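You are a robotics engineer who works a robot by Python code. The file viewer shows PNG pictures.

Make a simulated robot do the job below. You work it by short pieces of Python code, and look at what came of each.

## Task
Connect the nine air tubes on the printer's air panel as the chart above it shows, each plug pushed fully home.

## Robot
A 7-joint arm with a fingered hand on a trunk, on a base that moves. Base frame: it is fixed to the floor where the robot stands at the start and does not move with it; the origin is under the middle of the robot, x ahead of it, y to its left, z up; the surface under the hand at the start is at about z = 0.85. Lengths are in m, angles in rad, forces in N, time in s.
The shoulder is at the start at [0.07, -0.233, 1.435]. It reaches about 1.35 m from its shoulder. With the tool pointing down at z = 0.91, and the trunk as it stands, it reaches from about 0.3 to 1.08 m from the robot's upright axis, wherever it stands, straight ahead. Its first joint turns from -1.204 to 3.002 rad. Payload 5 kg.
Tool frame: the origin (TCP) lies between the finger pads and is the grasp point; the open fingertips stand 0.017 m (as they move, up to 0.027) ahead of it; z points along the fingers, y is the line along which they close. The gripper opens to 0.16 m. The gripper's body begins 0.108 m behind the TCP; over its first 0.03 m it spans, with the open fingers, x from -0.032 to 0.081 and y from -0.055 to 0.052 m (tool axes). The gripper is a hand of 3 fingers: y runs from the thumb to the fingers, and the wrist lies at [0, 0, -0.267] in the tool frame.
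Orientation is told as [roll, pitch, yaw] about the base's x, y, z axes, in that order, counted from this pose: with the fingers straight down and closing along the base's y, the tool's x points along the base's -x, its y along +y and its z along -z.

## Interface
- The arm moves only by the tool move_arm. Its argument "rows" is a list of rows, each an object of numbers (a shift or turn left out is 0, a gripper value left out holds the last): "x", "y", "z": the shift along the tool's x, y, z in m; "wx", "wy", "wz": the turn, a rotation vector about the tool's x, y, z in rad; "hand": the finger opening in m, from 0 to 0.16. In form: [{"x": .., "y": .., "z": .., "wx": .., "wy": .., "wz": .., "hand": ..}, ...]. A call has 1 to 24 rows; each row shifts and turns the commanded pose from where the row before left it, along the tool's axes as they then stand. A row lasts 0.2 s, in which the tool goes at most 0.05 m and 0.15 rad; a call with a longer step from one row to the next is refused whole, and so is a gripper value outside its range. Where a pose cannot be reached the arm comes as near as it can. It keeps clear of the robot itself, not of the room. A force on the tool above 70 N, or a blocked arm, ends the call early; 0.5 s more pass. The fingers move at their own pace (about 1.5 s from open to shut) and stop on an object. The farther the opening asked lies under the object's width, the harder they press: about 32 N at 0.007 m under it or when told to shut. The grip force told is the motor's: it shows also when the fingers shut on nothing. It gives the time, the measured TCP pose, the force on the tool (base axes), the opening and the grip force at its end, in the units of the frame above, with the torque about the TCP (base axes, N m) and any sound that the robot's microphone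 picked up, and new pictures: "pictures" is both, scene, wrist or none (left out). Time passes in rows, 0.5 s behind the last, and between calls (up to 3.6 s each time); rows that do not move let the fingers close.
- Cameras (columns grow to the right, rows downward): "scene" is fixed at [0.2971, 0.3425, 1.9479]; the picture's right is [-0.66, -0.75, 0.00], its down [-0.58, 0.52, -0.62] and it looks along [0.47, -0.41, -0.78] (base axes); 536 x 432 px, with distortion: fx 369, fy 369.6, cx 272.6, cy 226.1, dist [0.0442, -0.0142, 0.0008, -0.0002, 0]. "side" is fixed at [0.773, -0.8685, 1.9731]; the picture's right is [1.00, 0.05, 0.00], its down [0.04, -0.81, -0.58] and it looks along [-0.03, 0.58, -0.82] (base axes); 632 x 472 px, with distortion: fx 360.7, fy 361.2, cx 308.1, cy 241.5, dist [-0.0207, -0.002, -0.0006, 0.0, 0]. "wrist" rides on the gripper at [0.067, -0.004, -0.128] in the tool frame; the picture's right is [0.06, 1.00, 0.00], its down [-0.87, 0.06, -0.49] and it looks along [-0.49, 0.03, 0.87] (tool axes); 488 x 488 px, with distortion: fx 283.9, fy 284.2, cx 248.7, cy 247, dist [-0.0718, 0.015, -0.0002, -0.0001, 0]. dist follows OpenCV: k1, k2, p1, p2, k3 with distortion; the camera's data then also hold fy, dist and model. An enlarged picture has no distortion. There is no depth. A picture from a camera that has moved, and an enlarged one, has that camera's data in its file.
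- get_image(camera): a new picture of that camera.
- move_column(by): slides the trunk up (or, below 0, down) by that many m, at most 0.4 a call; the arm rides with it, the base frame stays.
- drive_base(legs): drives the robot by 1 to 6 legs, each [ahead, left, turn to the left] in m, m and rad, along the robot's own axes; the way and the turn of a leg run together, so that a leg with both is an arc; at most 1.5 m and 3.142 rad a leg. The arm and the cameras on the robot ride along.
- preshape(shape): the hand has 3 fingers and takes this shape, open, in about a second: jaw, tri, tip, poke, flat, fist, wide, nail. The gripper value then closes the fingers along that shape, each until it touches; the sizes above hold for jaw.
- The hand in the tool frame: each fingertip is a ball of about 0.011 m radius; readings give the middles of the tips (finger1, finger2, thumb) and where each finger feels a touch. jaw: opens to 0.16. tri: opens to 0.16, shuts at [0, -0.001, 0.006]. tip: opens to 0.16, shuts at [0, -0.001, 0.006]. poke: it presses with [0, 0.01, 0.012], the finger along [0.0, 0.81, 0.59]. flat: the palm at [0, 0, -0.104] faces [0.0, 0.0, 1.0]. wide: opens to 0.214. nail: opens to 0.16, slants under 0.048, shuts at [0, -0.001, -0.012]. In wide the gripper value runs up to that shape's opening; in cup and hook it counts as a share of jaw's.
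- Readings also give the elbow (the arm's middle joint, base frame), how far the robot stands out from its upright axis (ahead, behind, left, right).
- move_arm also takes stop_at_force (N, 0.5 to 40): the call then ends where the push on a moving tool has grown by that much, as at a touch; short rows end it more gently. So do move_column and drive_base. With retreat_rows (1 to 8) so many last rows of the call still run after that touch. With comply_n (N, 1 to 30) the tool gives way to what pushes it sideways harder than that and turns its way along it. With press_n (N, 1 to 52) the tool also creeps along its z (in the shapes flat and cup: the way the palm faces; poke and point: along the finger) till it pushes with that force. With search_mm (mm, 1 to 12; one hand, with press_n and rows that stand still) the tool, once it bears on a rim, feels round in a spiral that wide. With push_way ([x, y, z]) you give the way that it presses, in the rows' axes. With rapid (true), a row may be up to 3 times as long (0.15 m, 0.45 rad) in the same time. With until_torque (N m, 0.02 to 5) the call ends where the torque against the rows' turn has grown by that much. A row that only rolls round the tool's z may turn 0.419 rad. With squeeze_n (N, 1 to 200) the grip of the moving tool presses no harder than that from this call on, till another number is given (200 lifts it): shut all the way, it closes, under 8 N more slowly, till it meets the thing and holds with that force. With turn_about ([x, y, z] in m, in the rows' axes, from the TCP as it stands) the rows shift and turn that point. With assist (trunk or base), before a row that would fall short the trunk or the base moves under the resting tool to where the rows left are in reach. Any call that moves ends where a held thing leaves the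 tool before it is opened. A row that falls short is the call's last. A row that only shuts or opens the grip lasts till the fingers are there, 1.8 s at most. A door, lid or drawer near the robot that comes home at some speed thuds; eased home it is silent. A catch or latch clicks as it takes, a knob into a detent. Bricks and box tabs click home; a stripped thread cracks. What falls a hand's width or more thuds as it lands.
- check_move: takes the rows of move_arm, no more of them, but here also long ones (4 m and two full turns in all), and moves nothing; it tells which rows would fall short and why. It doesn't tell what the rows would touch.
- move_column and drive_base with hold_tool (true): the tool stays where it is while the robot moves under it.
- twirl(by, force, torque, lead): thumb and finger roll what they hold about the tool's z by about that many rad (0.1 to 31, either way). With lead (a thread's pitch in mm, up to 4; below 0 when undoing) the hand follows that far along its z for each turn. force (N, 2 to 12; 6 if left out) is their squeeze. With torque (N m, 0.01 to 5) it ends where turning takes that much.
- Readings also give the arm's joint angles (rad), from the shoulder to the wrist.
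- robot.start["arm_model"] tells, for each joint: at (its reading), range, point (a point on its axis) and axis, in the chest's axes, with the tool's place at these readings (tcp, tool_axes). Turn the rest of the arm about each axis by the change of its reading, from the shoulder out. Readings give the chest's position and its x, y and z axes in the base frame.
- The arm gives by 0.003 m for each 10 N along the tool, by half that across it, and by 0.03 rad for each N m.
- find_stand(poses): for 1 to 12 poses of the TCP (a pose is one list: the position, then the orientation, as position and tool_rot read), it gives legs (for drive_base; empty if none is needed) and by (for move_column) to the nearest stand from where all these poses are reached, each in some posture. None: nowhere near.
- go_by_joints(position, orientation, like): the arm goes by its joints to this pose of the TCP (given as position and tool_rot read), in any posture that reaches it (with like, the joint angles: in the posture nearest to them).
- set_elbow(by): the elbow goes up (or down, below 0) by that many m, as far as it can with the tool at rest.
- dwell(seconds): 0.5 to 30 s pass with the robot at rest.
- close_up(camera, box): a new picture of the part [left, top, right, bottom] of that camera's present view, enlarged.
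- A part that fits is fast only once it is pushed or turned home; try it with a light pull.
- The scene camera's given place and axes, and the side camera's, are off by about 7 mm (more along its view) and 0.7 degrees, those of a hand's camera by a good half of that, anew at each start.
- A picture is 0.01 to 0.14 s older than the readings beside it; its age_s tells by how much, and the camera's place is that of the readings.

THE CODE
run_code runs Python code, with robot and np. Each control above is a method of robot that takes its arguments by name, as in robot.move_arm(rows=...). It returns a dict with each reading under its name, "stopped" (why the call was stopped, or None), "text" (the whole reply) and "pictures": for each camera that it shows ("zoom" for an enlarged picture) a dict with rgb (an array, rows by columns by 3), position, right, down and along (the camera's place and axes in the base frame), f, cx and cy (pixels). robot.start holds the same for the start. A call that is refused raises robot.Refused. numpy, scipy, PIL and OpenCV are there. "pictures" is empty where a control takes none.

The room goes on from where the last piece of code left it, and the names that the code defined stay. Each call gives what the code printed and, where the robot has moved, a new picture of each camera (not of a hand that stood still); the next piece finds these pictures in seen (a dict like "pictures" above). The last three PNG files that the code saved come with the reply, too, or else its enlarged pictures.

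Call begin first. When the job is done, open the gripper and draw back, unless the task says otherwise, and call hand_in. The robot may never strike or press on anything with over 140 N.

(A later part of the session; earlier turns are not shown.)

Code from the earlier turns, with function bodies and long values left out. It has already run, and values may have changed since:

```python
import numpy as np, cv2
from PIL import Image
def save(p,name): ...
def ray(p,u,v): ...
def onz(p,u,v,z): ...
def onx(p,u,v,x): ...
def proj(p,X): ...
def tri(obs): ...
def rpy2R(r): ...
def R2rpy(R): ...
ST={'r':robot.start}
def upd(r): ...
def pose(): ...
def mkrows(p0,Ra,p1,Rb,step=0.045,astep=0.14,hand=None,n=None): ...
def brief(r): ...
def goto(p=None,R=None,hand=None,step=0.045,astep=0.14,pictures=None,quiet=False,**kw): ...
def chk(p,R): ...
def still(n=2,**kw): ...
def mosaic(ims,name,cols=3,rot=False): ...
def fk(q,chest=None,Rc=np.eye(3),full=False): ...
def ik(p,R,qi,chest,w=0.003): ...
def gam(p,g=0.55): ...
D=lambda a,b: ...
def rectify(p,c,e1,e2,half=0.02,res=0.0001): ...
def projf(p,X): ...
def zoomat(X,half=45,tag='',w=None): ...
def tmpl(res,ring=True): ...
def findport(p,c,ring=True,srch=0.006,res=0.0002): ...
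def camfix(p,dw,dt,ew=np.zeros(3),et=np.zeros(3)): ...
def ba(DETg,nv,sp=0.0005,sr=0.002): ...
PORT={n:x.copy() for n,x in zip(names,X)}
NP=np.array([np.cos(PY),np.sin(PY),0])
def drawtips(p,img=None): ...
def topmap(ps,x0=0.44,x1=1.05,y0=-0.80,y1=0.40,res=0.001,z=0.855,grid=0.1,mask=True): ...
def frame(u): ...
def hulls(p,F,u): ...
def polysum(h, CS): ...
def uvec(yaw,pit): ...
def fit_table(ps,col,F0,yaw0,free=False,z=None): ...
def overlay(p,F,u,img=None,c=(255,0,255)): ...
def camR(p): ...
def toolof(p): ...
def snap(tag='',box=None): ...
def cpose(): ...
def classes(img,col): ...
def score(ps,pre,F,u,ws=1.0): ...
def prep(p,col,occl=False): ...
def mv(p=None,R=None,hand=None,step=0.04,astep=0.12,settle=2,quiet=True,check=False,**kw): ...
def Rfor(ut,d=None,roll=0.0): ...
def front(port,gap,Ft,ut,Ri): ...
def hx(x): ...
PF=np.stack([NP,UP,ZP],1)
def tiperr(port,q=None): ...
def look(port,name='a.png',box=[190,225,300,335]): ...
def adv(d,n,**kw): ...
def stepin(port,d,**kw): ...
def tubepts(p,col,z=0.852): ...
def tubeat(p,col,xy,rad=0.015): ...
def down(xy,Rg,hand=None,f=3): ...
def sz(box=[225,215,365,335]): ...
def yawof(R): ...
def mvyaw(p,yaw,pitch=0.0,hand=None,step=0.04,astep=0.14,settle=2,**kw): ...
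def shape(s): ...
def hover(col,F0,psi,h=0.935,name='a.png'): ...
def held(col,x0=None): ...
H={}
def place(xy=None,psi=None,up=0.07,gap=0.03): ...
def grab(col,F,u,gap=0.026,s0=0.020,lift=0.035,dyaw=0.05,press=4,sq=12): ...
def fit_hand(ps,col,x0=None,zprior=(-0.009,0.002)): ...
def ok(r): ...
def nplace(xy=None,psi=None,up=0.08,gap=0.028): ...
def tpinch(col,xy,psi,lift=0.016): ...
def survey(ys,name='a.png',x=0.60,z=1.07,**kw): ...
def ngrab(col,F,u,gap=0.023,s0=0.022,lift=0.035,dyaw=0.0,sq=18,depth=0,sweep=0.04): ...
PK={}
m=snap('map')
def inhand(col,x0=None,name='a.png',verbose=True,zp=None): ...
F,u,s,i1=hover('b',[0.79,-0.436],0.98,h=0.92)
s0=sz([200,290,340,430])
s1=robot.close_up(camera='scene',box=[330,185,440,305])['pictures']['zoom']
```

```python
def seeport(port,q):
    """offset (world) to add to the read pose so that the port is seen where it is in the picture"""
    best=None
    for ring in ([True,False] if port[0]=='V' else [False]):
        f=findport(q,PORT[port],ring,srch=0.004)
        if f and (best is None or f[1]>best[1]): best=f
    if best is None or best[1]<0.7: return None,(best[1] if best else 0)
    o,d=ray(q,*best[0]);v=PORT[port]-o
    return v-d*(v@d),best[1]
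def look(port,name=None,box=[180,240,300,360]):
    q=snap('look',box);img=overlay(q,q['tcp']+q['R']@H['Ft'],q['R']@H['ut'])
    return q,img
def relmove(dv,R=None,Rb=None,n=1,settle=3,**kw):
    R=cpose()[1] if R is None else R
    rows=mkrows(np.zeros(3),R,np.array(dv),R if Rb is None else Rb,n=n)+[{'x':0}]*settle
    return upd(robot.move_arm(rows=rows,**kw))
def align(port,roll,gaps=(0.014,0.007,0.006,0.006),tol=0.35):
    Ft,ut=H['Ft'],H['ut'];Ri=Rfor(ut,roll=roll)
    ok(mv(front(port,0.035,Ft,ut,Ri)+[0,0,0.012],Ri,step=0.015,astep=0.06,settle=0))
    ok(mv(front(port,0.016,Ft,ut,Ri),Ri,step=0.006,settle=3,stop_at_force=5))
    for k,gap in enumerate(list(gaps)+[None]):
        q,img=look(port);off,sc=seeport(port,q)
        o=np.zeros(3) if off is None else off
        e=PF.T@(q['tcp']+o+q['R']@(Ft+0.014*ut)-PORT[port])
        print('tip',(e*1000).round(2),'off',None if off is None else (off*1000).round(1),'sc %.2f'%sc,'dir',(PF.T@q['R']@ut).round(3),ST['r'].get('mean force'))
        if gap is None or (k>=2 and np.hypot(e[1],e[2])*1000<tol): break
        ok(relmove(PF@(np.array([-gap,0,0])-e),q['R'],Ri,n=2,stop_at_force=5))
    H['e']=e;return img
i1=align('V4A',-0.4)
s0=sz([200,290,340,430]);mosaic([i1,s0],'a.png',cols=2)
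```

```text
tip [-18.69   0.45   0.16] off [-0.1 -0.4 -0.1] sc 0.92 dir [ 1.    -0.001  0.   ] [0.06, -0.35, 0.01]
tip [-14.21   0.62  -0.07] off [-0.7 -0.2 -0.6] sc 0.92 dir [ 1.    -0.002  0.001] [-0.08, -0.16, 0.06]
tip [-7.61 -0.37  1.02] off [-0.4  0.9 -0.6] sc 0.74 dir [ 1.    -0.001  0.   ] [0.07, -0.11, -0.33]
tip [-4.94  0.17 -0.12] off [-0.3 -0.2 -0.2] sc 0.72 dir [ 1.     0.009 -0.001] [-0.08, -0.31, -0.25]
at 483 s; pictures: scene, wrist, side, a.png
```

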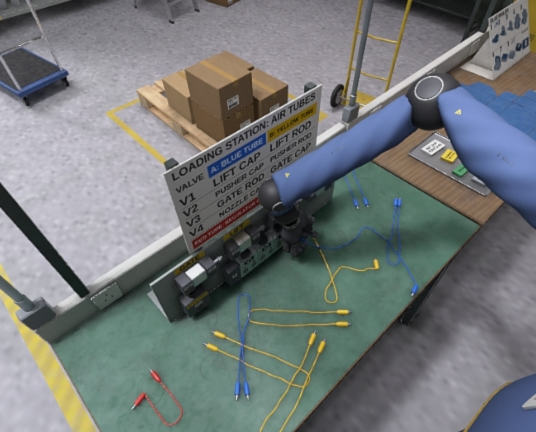

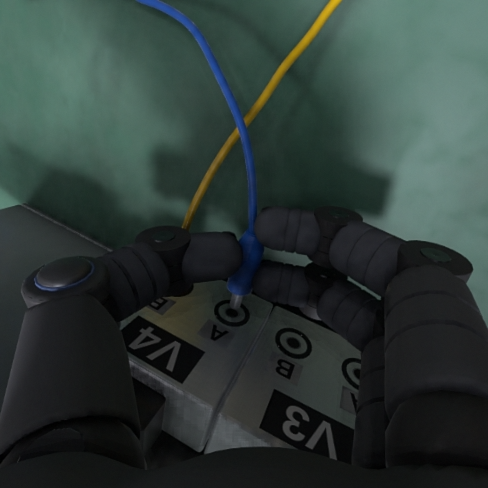

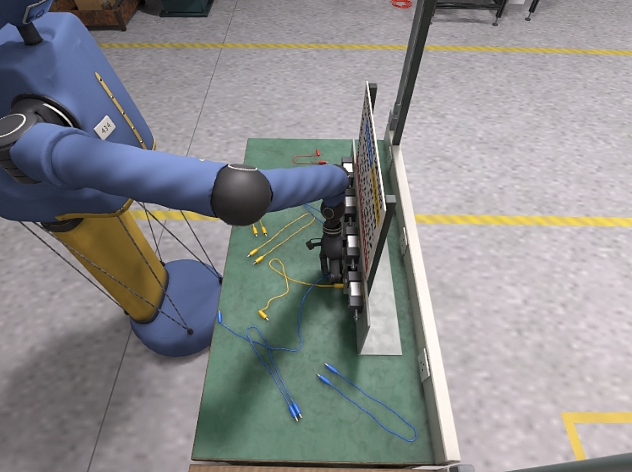

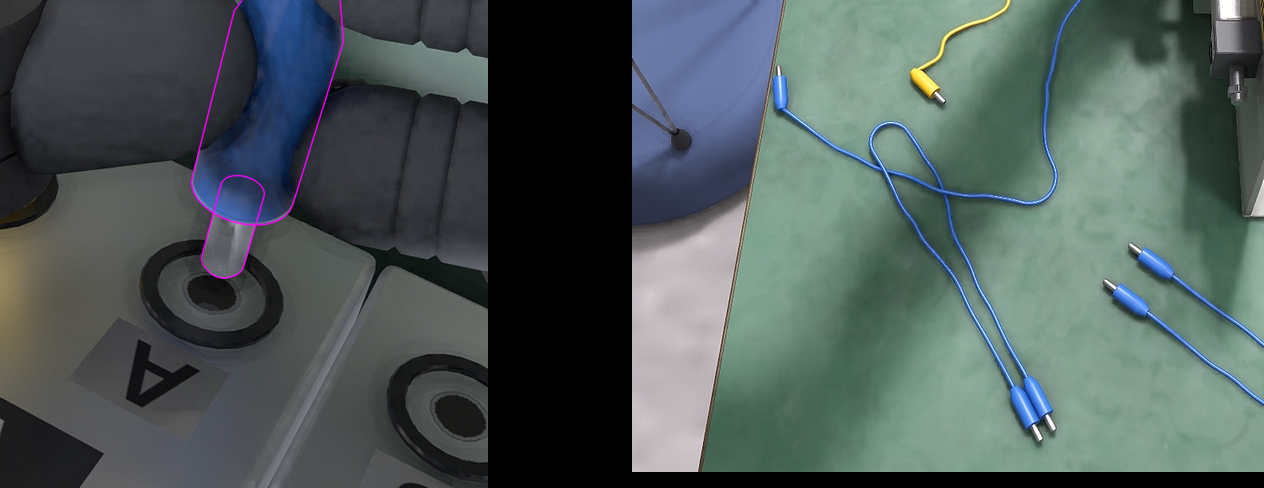

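```python
def depth(port,q): return PF.T@(q['tcp']+q['R']@(H['Ft']+0.014*H['ut'])-PORT[port])*1000
def heard(r): return [l for l in r['text'].split('\n') if 'heard' in l]
def stepin(port,d,n=1,**kw):
    r=relmove(NP*d,n=n,settle=3,**kw);q,img=look(port);e=depth(port,q)
    f=r.get('mean force') or r['force']
    print('d',e.round(1),'F',f,'T',r['wrist_torque'],'gf',r['grip_force'],(r['stopped'] or '')[:18],heard(r))
    return r,img,e,-np.dot(f,NP)
ims=[]
r,img,e,f=stepin('V4A',0.009,n=9,stop_at_force=4);ims.append(img)
if e[0]>2.5:
    for k in range(5):
        r,img,e,f=stepin('V4A',0.002);ims.append(img)
        if f>11 or abs(r['wrist_torque'][2])>0.2: break
mosaic(ims,'a.png',cols=3);print(r.get('touch'))
```

```text
d [4.2 1.  0.4] F [-2.48, 0.13, -0.11] T [0.01, -0.05, -0.02] gf 18.2  []
d [5.7 0.9 0.9] F [-3.37, 0.58, 0.35] T [-0.02, -0.04, 0.01] gf 18.1  []
d [9.5 0.1 0. ] F [-5.17, 0.09, 0.71] T [0.01, -0.11, 0.05] gf 17.6  []
d [9.9 0.1 0.4] F [-6.47, 0.18, 0.17] T [-0.01, -0.14, 0.06] gf 18.0  []
d [ 9.6  0.4 -0.4] F [-10.53, 0.11, 0.65] T [0.03, -0.34, 0.08] gf 17.9  []
d [11.6 -0.1 -0.1] F [-15.62, -0.05, 2.88] T [0.07, -0.53, 0.1] gf 17.5  []
[[0.0098, 0.0067, -0.0086], [-0.0139, 0.0035, -0.0104], [-0.0025, -0.0063, -0.0112]]
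at 490 s; pictures: scene, wrist, side, a.png
```

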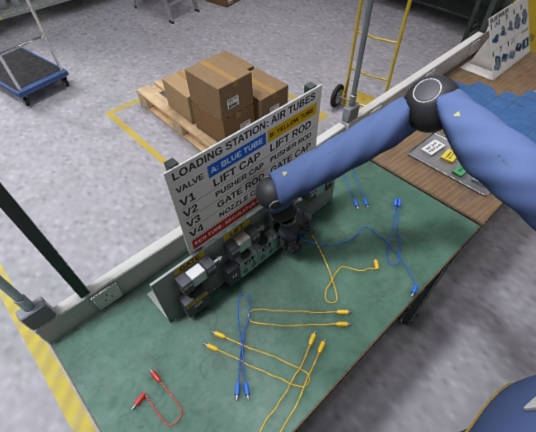

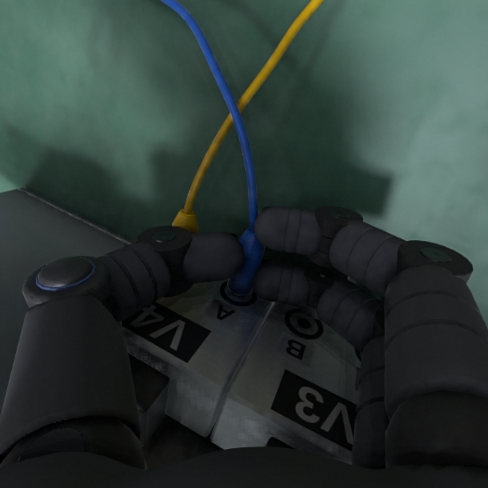

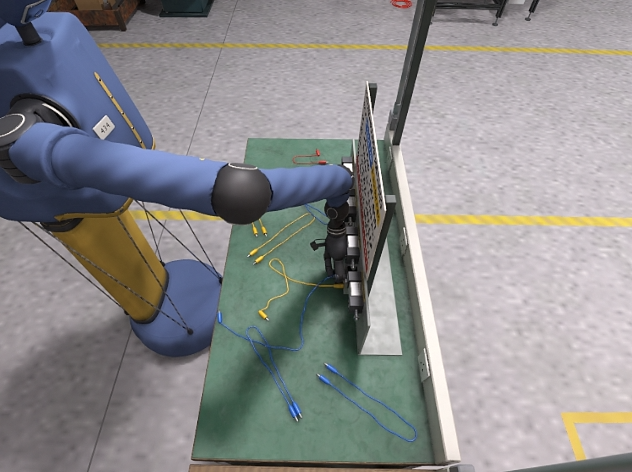

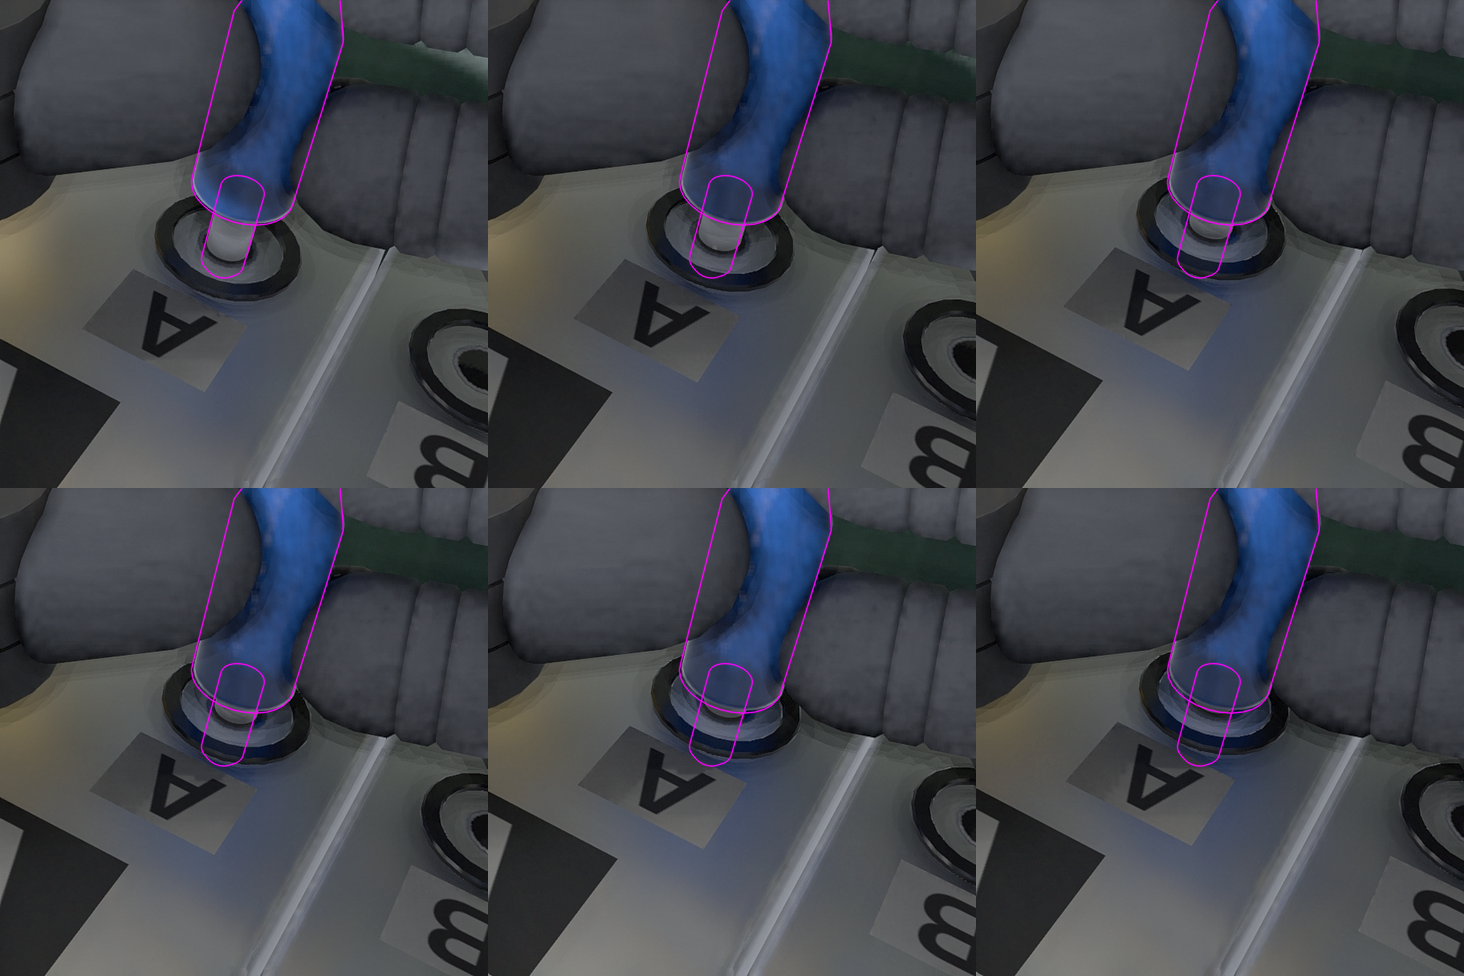

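```python
def regrip(port,roll,din,pitch=0.13,yaw=0.08,s0=0.026,zc=-0.0105,gap=0.023):
    r=upd(robot.move_arm(rows=[{'hand':gap}]+[{'x':0}]*2))
    ut=np.array([-np.cos(yaw)*np.cos(pitch),-np.sin(yaw)*np.cos(pitch),np.sin(pitch)])
    Ft=np.array([0,0.0003,zc])+s0*ut;Ri=Rfor(ut,roll=roll)
    tgt=PORT[port]-NP*(0.014-din)-Ri@Ft
    H['Ft'],H['ut']=Ft,ut
    ok(mv(tgt,Ri,step=0.002,astep=0.04,settle=3));q,img=look(port,box=[175,215,315,355])
    print('regrip pose',depth(port,q).round(1),ST['r'].get('mean force'),ST['r'].get('touch'))
    return img
def close_firm(sq=30):
    r=upd(robot.move_arm(rows=[{'hand':0.0}]+[{'x':0}]*5,squeeze_n=sq));print('closed',r.get('mean force'),r['wrist_torque'],r['grip_force'],r['fingertips'],r.get('touch'))
r,img,e,f=stepin('V4A',-0.005,n=2)
i1=regrip('V4A',-0.4,0.0105);Image.fromarray(i1).save('a.png')
```

```text
d [10.4  1.4  0.2] F [-5.41, 0.53, -0.06] T [-0.01, -0.36, 0.1] gf 17.7  []
regrip pose [11.9  0.2 -0.2] [-0.04, -0.16, 0.17] None
at 495 s; pictures: scene, wrist, side, a.png
```

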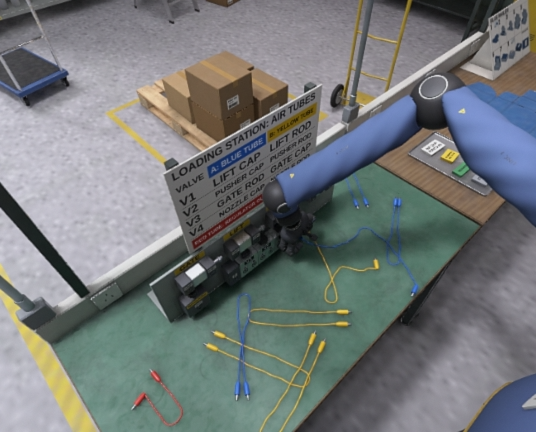

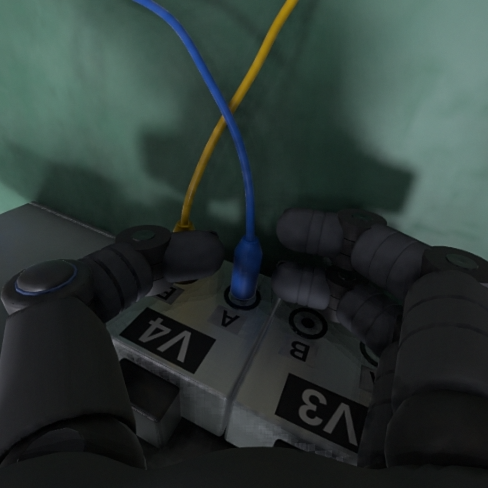

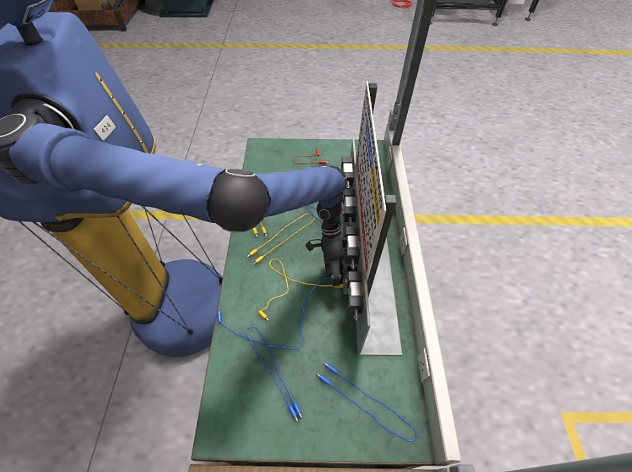

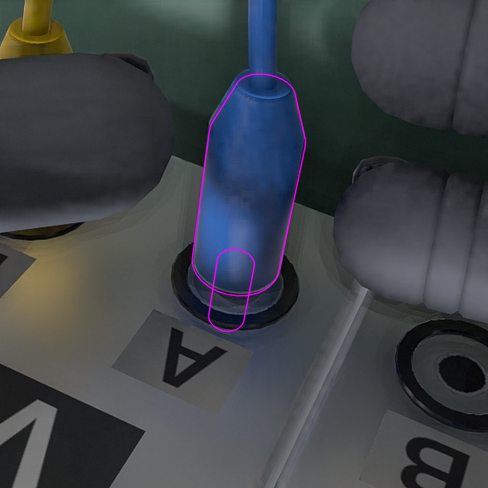

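```python
def pushhome(port,fmax=13.5,nmax=9,d=0.0015):
    ims=[];snapped=False;after=0
    for k in range(nmax):
        r,img,e,f=stepin(port,d);ims.append(img)
        if snapped: after+=1
        if heard(r): snapped=True
        if (snapped and (f>fmax or after>=3)) or f>20 or abs(r['wrist_torque'][1])>0.5: break
    return snapped,ims,f
close_firm()
sn,ims,f=pushhome('V4A');print(sn,ST['r'].get('touch'));mosaic(ims[-6:],'a.png')
```

```text
closed [-0.3, 0.8, 0.09] [-0.07, 0.01, 0.05] 30.7 [[0.015, 0.0077, -0.0132], [-0.0147, 0.0131, -0.0118], [0.0003, -0.0145, -0.0142]] [[0.0071, 0.0046, -0.0112], [-0.0147, 0.0055, -0.0095], [0.0002, -0.006, -0.0108]]
d [12.   0.7 -0.6] F [-5.05, 1.8, 0.2] T [0.02, -0.06, 0.1] gf 30.1  []
d [11.1 -0.3 -1.9] F [-8.62, 1.64, 1.03] T [-0.02, -0.11, 0.12] gf 30.1  []
d [11.2 -0.2 -1.7] F [-10.78, 1.47, 0.46] T [0.03, -0.1, 0.08] gf 29.8  []
d [14.7  0.4 -1.2] F [-9.25, 2.49, 0.57] T [-0.01, -0.07, 0.15] gf 30.1  []
d [15.6  0.3 -1. ] F [-8.85, 3.13, 0.19] T [0.0, -0.09, 0.13] gf 30.5  ['heard: snap']
d [16.4  0.5 -0.1] F [-12.28, 1.61, 0.8] T [-0.02, -0.12, 0.15] gf 29.3  []
d [16.6  0.5 -0. ] F [-17.36, 2.15, 1.46] T [0.0, -0.17, 0.2] gf 29.5  []
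True [[0.0077, 0.0053, -0.0103], [-0.0139, 0.0065, -0.0103], [-0.0002, -0.0058, -0.0114]]
at 503 s; pictures: scene, wrist, side, a.png
```

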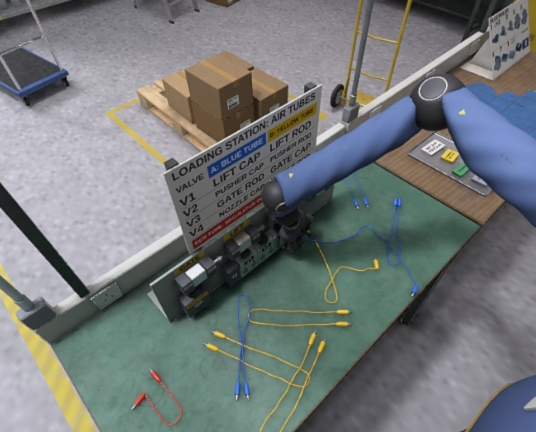

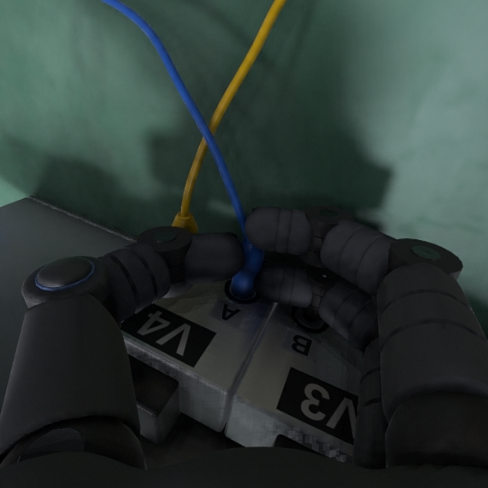

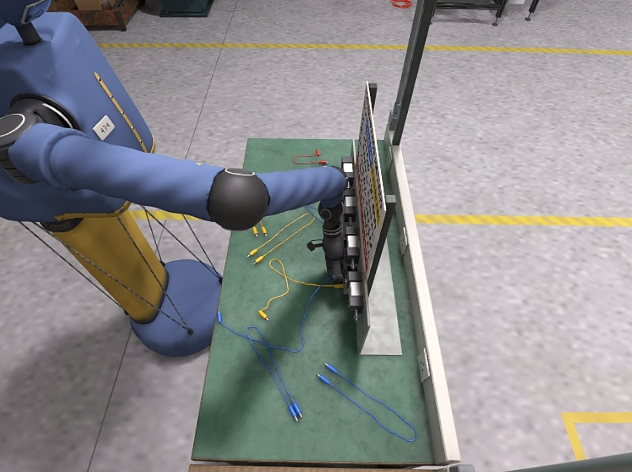

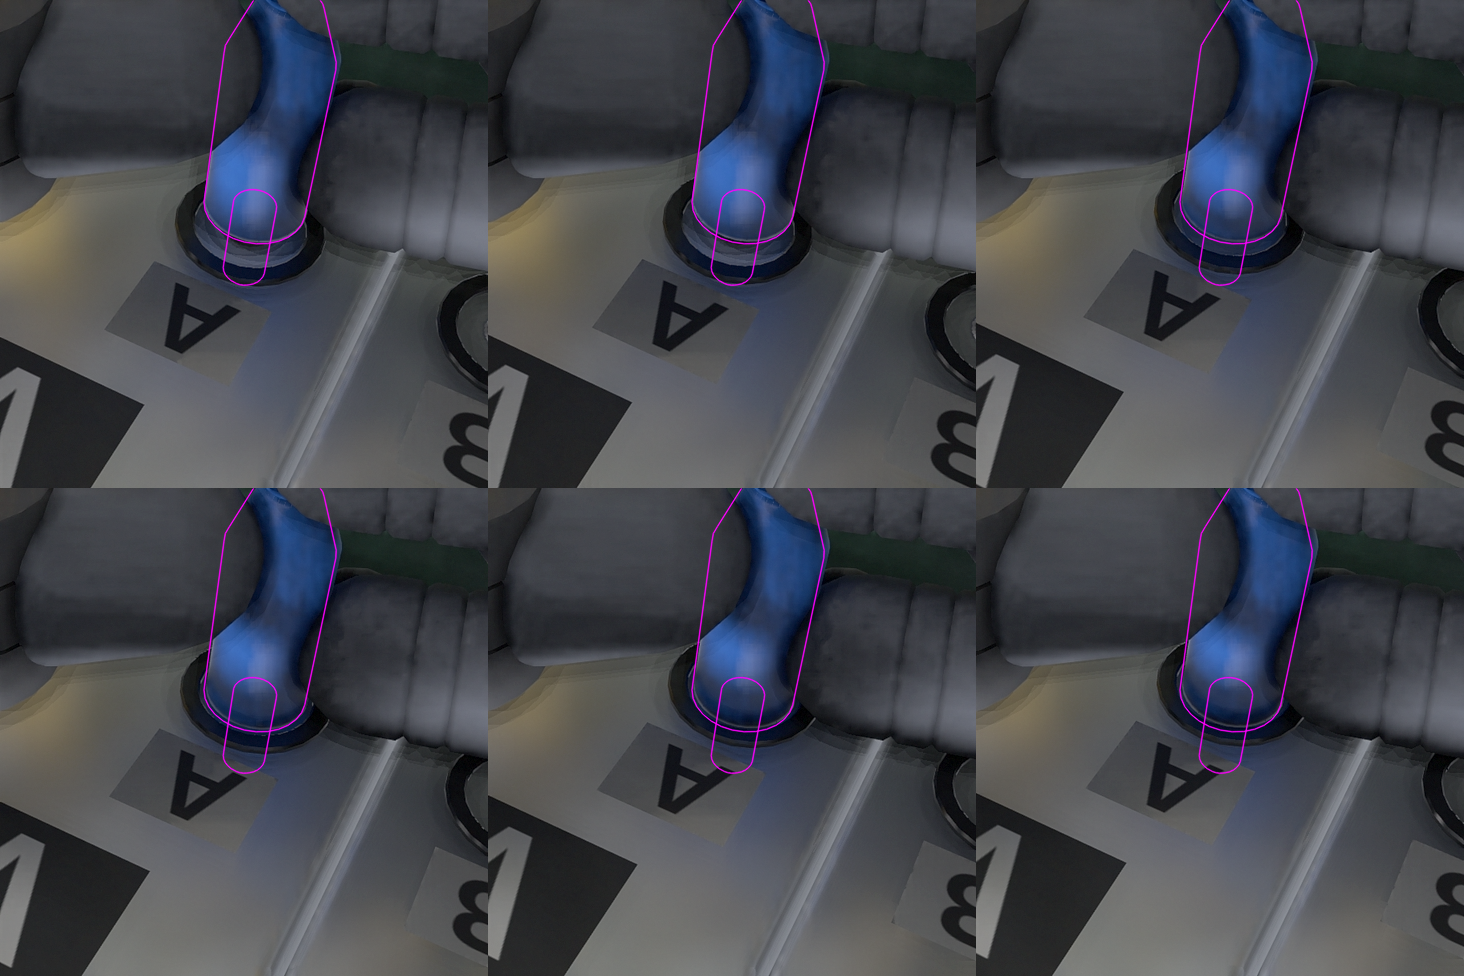

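```python
def release(port,pull=True):
    r,img,e,f=stepin(port,-0.005,n=2)
    for k in range(4):
        if f<-2 or not pull: break
        r,img,e,f=stepin(port,-0.0015)
    if f<-2: r=relmove(NP*0.0012,settle=1)
    r=upd(robot.move_arm(rows=[{'hand':0.026}]+[{'x':0}]*2))
    q=snap('home',[175,215,315,355])
    R=q['R'];v=R.T@(-NP*0.002)
    ok(upd(robot.move_arm(rows=[dict(x=float(v[0]),y=float(v[1]),z=float(v[2]-0.006))]*4,stop_at_force=6)))
    p0,Ra=cpose();ok(mv(p0+[-0.05,0,0.03],step=0.02,settle=0))
    return gam(q)
def inspect(port,dy=0.0):
    P=PORT[port]
    ok(mvyaw([P[0]-0.085,P[1]+dy,P[2]+0.05],0,pitch=-0.15,hand=0.08,settle=3))
    return gam(zoomat(P-0.012*NP,40),0.7)
i1=release('V4A');i2=inspect('V4A');mosaic([i1,i2],'a.png',cols=2)
ms=survey([-0.2,-0.5],'b.png')
```

```text
d [16.   0.4 -0.1] F [-2.21, 3.1, 1.57] T [0.0, 0.03, 0.11] gf 29.5  []
d [15.8  0.2  0.1] F [4.03, 3.67, 0.24] T [0.0, 0.12, 0.11] gf 29.9  []
Traceback (most recent call last):
  File "code61", line 18, in <module>
    i1=release('V4A');i2=inspect('V4A');mosaic([i1,i2],'a.png',cols=2)
                         ~~~~~~~^^^^^^^
  File "code61", line 16, in inspect
    ok(mvyaw([P[0]-0.085,P[1]+dy,P[2]+0.05],0,pitch=-0.15,hand=0.08,settle=3))
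       ~~~~~^^^^^^^^^^^^^^^^^^^^^^^^^^^^^^^^^^^^^^^^^^^^^^^^^^^^^^^^^^^^^^^^^
  File "code39", line 21, in mvyaw
    ch,rows=rows[:24],rows[24:];r=upd(robot.move_arm(rows=ch,**kw))
                                      ~~~~~~~~~~~~~~^^^^^^^^^^^^^^
Refused: row 1 steps farther than a row can; nothing moved
at 510 s; pictures: scene, wrist, side, 674_zoom.png, 677_zoom.png, 681_zoom.png
```

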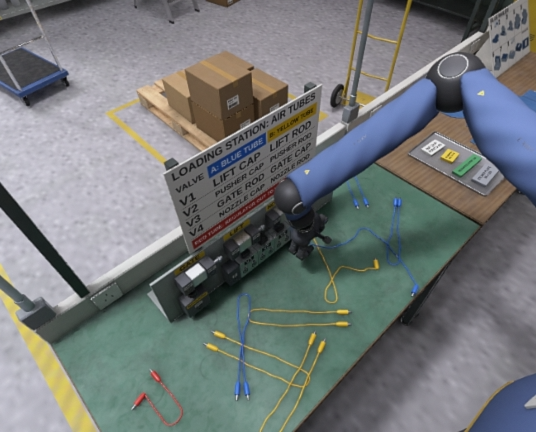

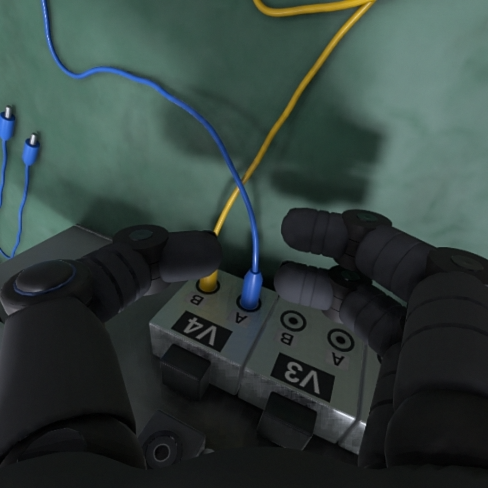

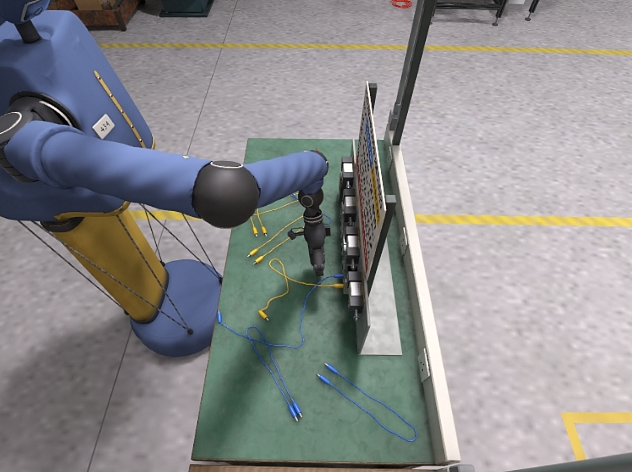

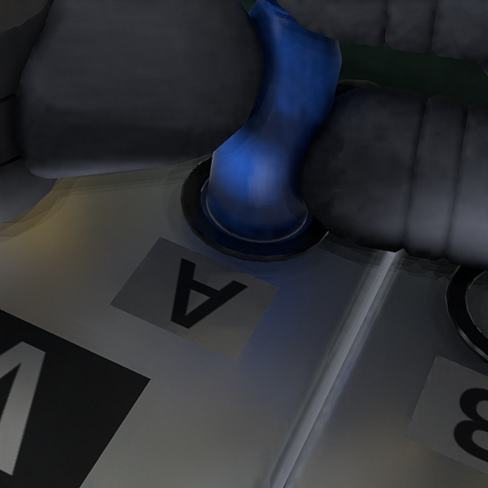

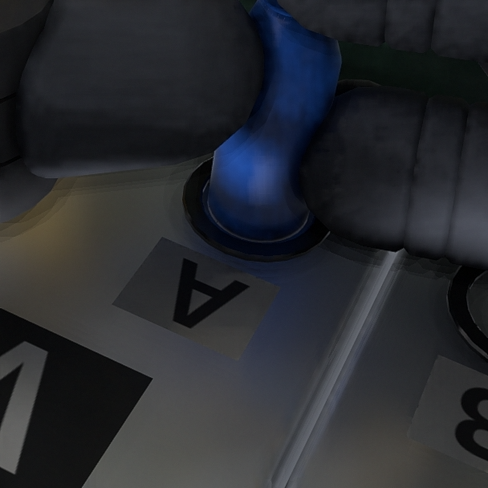

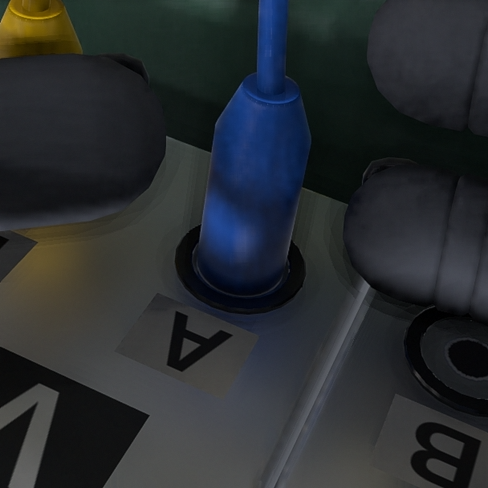

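```python
def mvyaw(p,yaw,pitch=0.0,hand=None,step=0.04,astep=0.13,settle=2,roll=0.0,**kw):
    p0,Ra=cpose();e0=R2rpy(Ra)
    d=(yaw-e0[2]+np.pi)%(2*np.pi)-np.pi
    cands=sorted([d,d-2*np.pi,d+2*np.pi],key=abs)
    q=np.array(ST['r']['joint angles'])
    qn,_=ik(np.array(p,float),Ra,q,ST['r']['chest position'],w=0)
    d=[c for c in cands if abs(qn[6]-c)<2.8][0]
    n=max(1,int(np.ceil(max(np.linalg.norm(np.array(p)-p0)/step,np.linalg.norm([d,pitch-e0[1],roll-e0[0]])/astep))))
    rows=[];pp,RR=p0,Ra
    for i in range(1,n+1):
        t=i/n;pn=p0+(np.array(p)-p0)*t;Rn=rpy2R([e0[0]+(roll-e0[0])*t,e0[1]+(pitch-e0[1])*t,e0[2]+d*t])
        rows+=mkrows(pp,RR,pn,Rn,hand=hand,n=1);pp,RR=pn,Rn
    rows+=[{'x':0}]*settle
    while rows:
        ch,rows=rows[:24],rows[24:];r=upd(robot.move_arm(rows=ch,**kw))
        if heard(r): print(heard(r))
        if r['stopped']: brief(r);break
        if 'out of reach' in r['text']: print('OUT OF REACH',r['joint angles']);break
    return r
i2=inspect('V4A',-0.02);Image.fromarray(i2).save('a.png')
ms=survey([-0.2,-0.5],'b.png')
```

```text
at 517 s; pictures: scene, wrist, side, a.png, b.png
```

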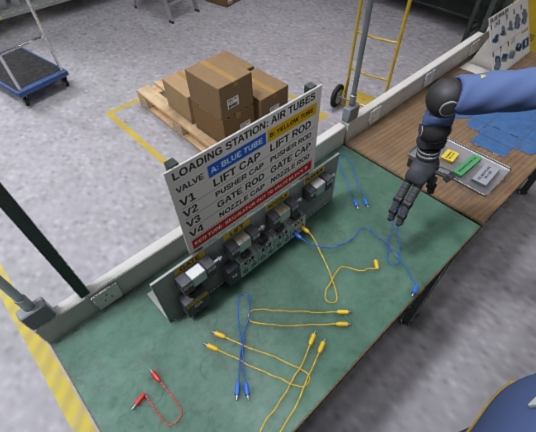

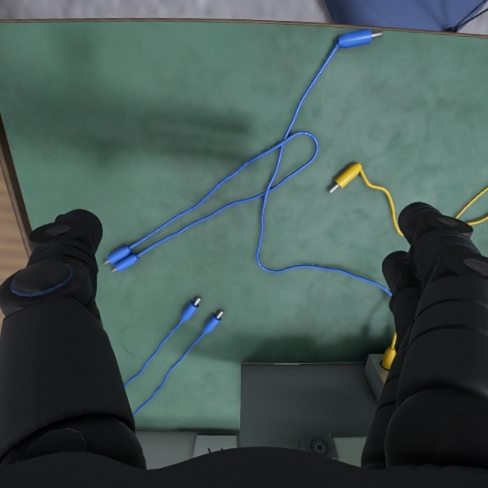

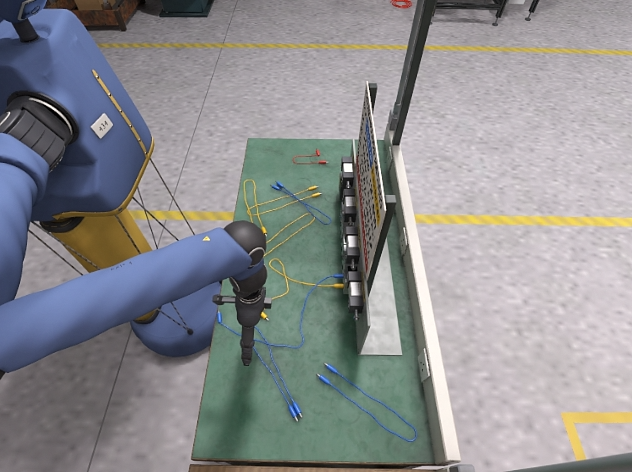

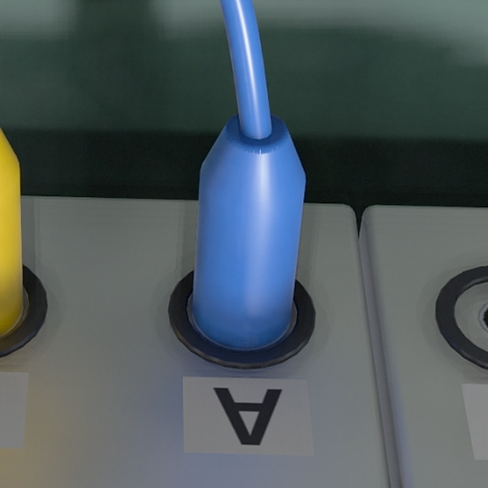

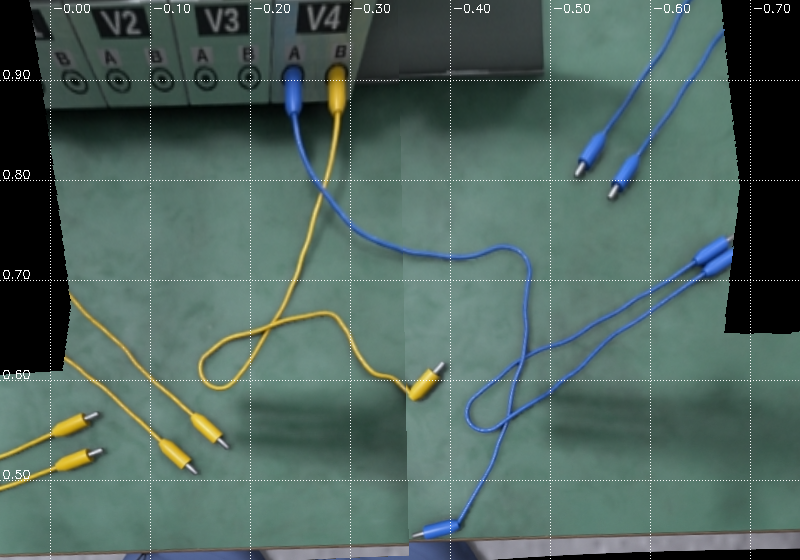

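```python
F,u,s,i1=hover('b',[0.447,-0.374],1.78,h=0.92)
print(ST['r']['joint angles'])
```

```text
plug [ 0.4471 -0.3782  0.8565] psi 1.827 score 381
[1.799, 1.182, -2.302, 2.374, -1.134, -0.311, -0.681]
at 521 s; pictures: scene, wrist, side, a.png
```

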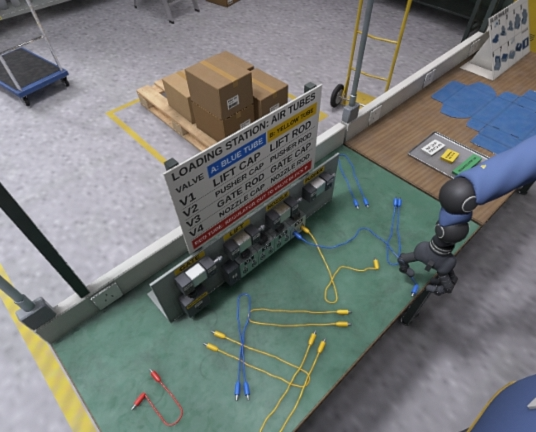

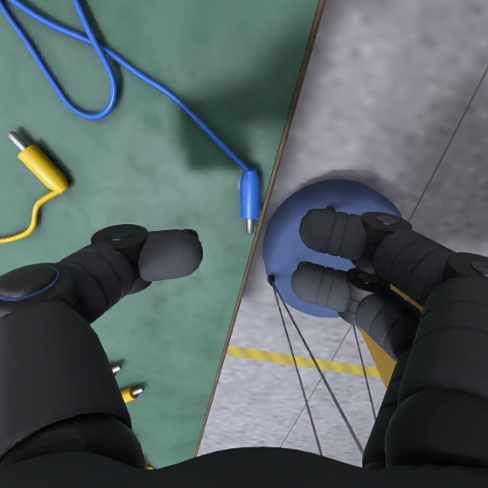

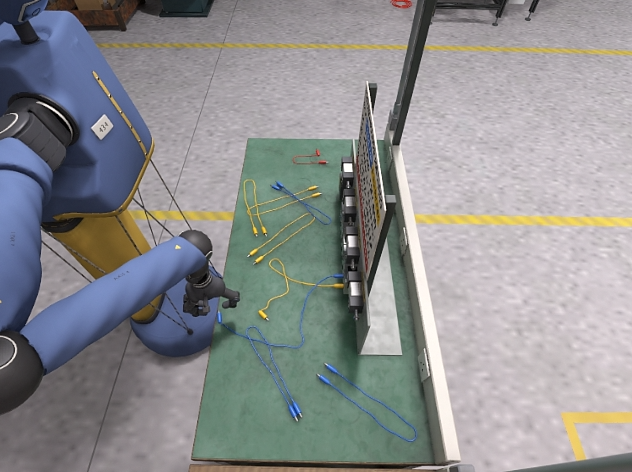

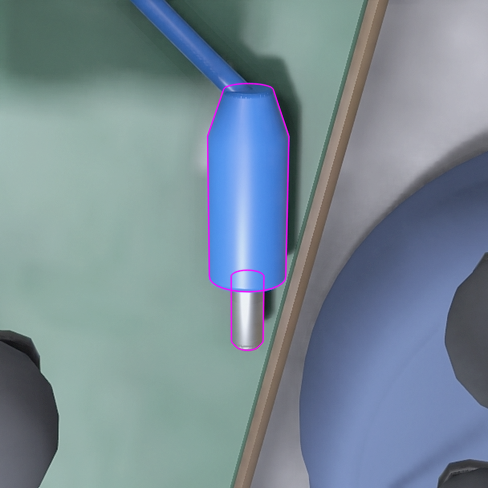

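```python
psi=np.arctan2(u[1],u[0]);Rg=rpy2R([0,0,psi]);g=F-0.02*u+0.001*Rg[:,1]
mv([g[0],g[1],0.885],Rg,hand=0.03,step=0.02);mv([g[0],g[1],0.868],Rg,step=0.01)
mv([g[0],g[1],0.8525],Rg,step=0.003,stop_at_force=3,quiet=False)
r=upd(robot.move_arm(rows=[{'y':-0.004}]*10+[{'x':0}],stop_at_force=5));brief(r)
upd(robot.move_arm(rows=[{'y':0.004},{'z':-0.01},{'z':-0.02}]))
F,u,s,i1=hover('b',F-0.033*Rg[:,1],psi,h=0.92)
```

```text
t 525.0 p [0.45, -0.3968, 0.8533] rot [-0.005, -0.005, 1.824] F [0.0, 1.2, -1.1] gap 0.0293 gf 0.0 stop None
t 527.8 p [0.4906, -0.3897, 0.8534] rot [-0.005, -0.005, 1.824] F [-0.7, -0.4, 0.8] gap 0.029 gf 0.2 stop None
plug [ 0.4734 -0.3695  0.8565] psi 1.676 score 360
at 531 s; pictures: scene, wrist, side, a.png
```

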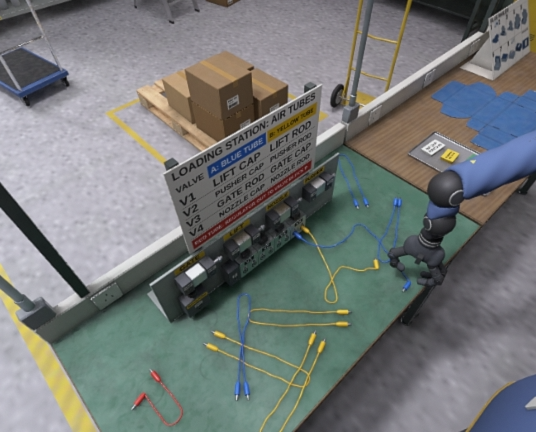

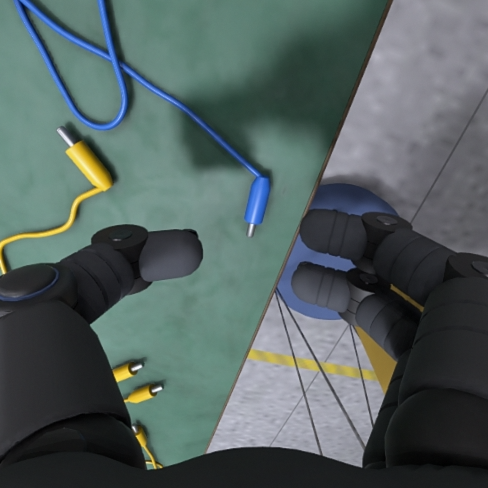

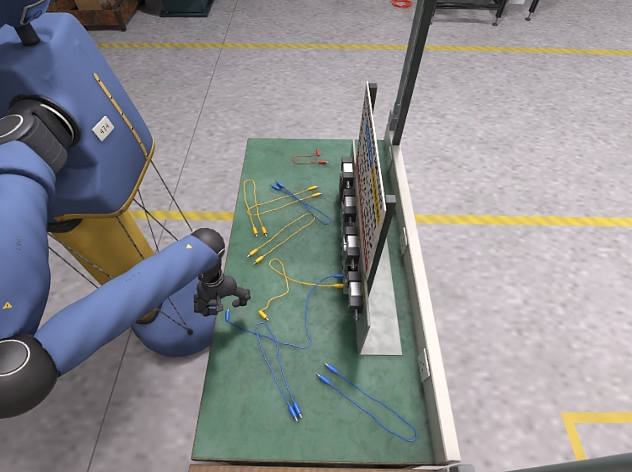

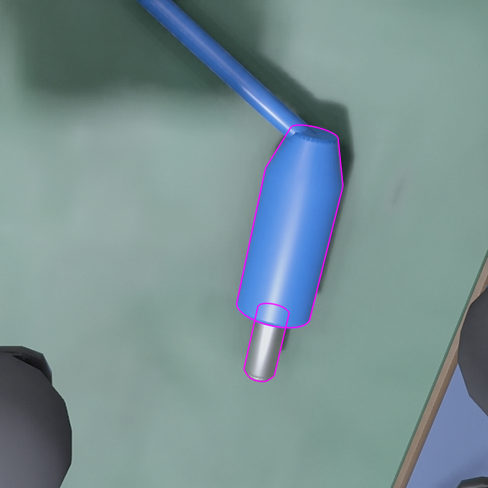

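```python
def sweep(F,u,sgn,dist=0.04,gap=0.023,s0=0.018):
    psi=np.arctan2(u[1],u[0]);Rg=rpy2R([0,0,psi]);g=F-s0*u-0.0005*Rg[:,1]
    mv([g[0],g[1],0.885],Rg,hand=gap,step=0.02,settle=2);mv([g[0],g[1],0.868],Rg,step=0.01,settle=1)
    r=upd(robot.move_arm(rows=[{'z':0.002}]*8,stop_at_force=2.5));print('sweep at',cpose()[0],r.get('touch'),r['stopped'])
    n=int(dist/0.005)
    ok(upd(robot.move_arm(rows=([{'z':-0.0012}] if r['stopped'] else [])+[{'y':float(sgn*dist/n)}]*n+[{'x':0}]+[{'y':float(-sgn*0.003)}]+[{'z':-0.01}]*3)))
F,u,s,i1=hover('y',[0.516,-0.138],-2.35,h=0.92)
if s>250:
    sweep(F,u,-1,0.035)
    F,u,s,i2=hover('y',[0.541,-0.169],-2.35,h=0.92);mosaic([i1,i2],'a.png',cols=2)
print(ST['r']['joint angles'])
```

```text
plug [ 0.5176 -0.1393  0.8565] psi -2.310 score 376
sweep at [ 0.5282 -0.1255  0.857 ] [None, [-0.0155, 0.0376, -0.0061], None] stopped in row 8: the force on the tool changed by as much as was asked; the commanded pose now lies on the row's line, as far along as the tool got
plug [ 0.5442 -0.1694  0.8565] psi -2.303 score 386
[1.627, 0.642, -2.079, 2.201, -1.157, -0.243, -2.428]
at 545 s; pictures: scene, wrist, side, a.png
```

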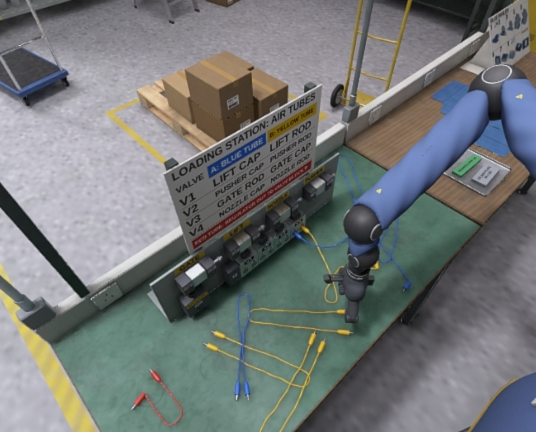

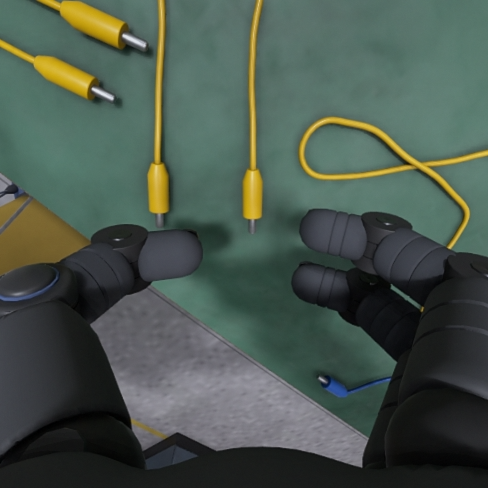

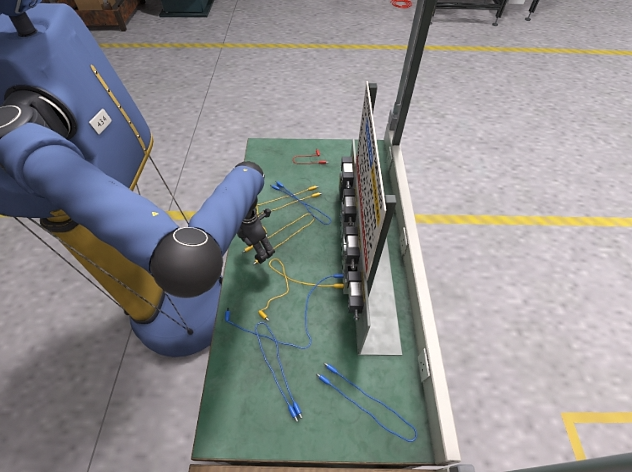

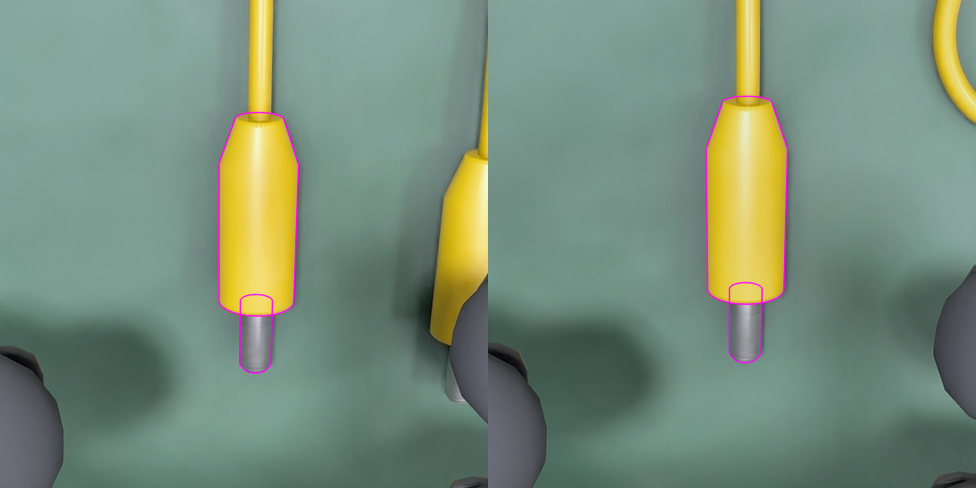

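```python
i2=ngrab('y',F,u,s0=0.022,dyaw=0.0)
ok(mvyaw([0.66,-0.09,1.05],-2.3,step=0.025,settle=0))
ok(mvyaw([0.67,-0.09,1.06],1.8,step=0.025,settle=0))
ok(mvyaw([0.68,-0.11,1.04],0.2,step=0.025,settle=2))
s0=sz([225,180,365,300])
Ri=Rfor(H['ut'],roll=-0.4)
tgt=front('V3B',0.07,H['Ft'],H['ut'],Ri)+[0,0,0.035]
ok(mv(tgt,Ri,step=0.02,astep=0.08,check=True));print(ST['r']['joint angles'],ST['r']['elbow'])
i3=held('y',H['x']);mosaic([i2,i3,s0],'a.png',cols=3)
```

```text
down [ 0.5579 -0.1509  0.8471] [-0.0006  0.0018] [-0.3, 1.3, 1.8] [[0.0168, 0.017, -0.0008], None, [0.0, -0.0229, -0.001]]
gf 12.5 tips [[0.0147, 0.0116, -0.012], [-0.015, 0.0138, -0.0119], [0.0002, -0.015, -0.0139]] touch [[0.0104, 0.0046, -0.0095], [-0.0153, 0.0059, -0.0094], [-0.0015, -0.0061, -0.0113]] None
inhand F [-0.0207 -0.0014 -0.009 ] yaw 0.085 pitch 0.002 tip [-0.0347 -0.0026 -0.0089] score 572
[1.745, 0.321, -2.248, 1.695, -1.33, -0.019, 1.222] [0.6102, -0.3821, 1.5148]
inhand F [-0.0207 -0.0016 -0.0089] yaw 0.103 pitch -0.004 tip [-0.0347 -0.0031 -0.009 ] score 526
at 569 s; pictures: scene, wrist, side, a.png
```

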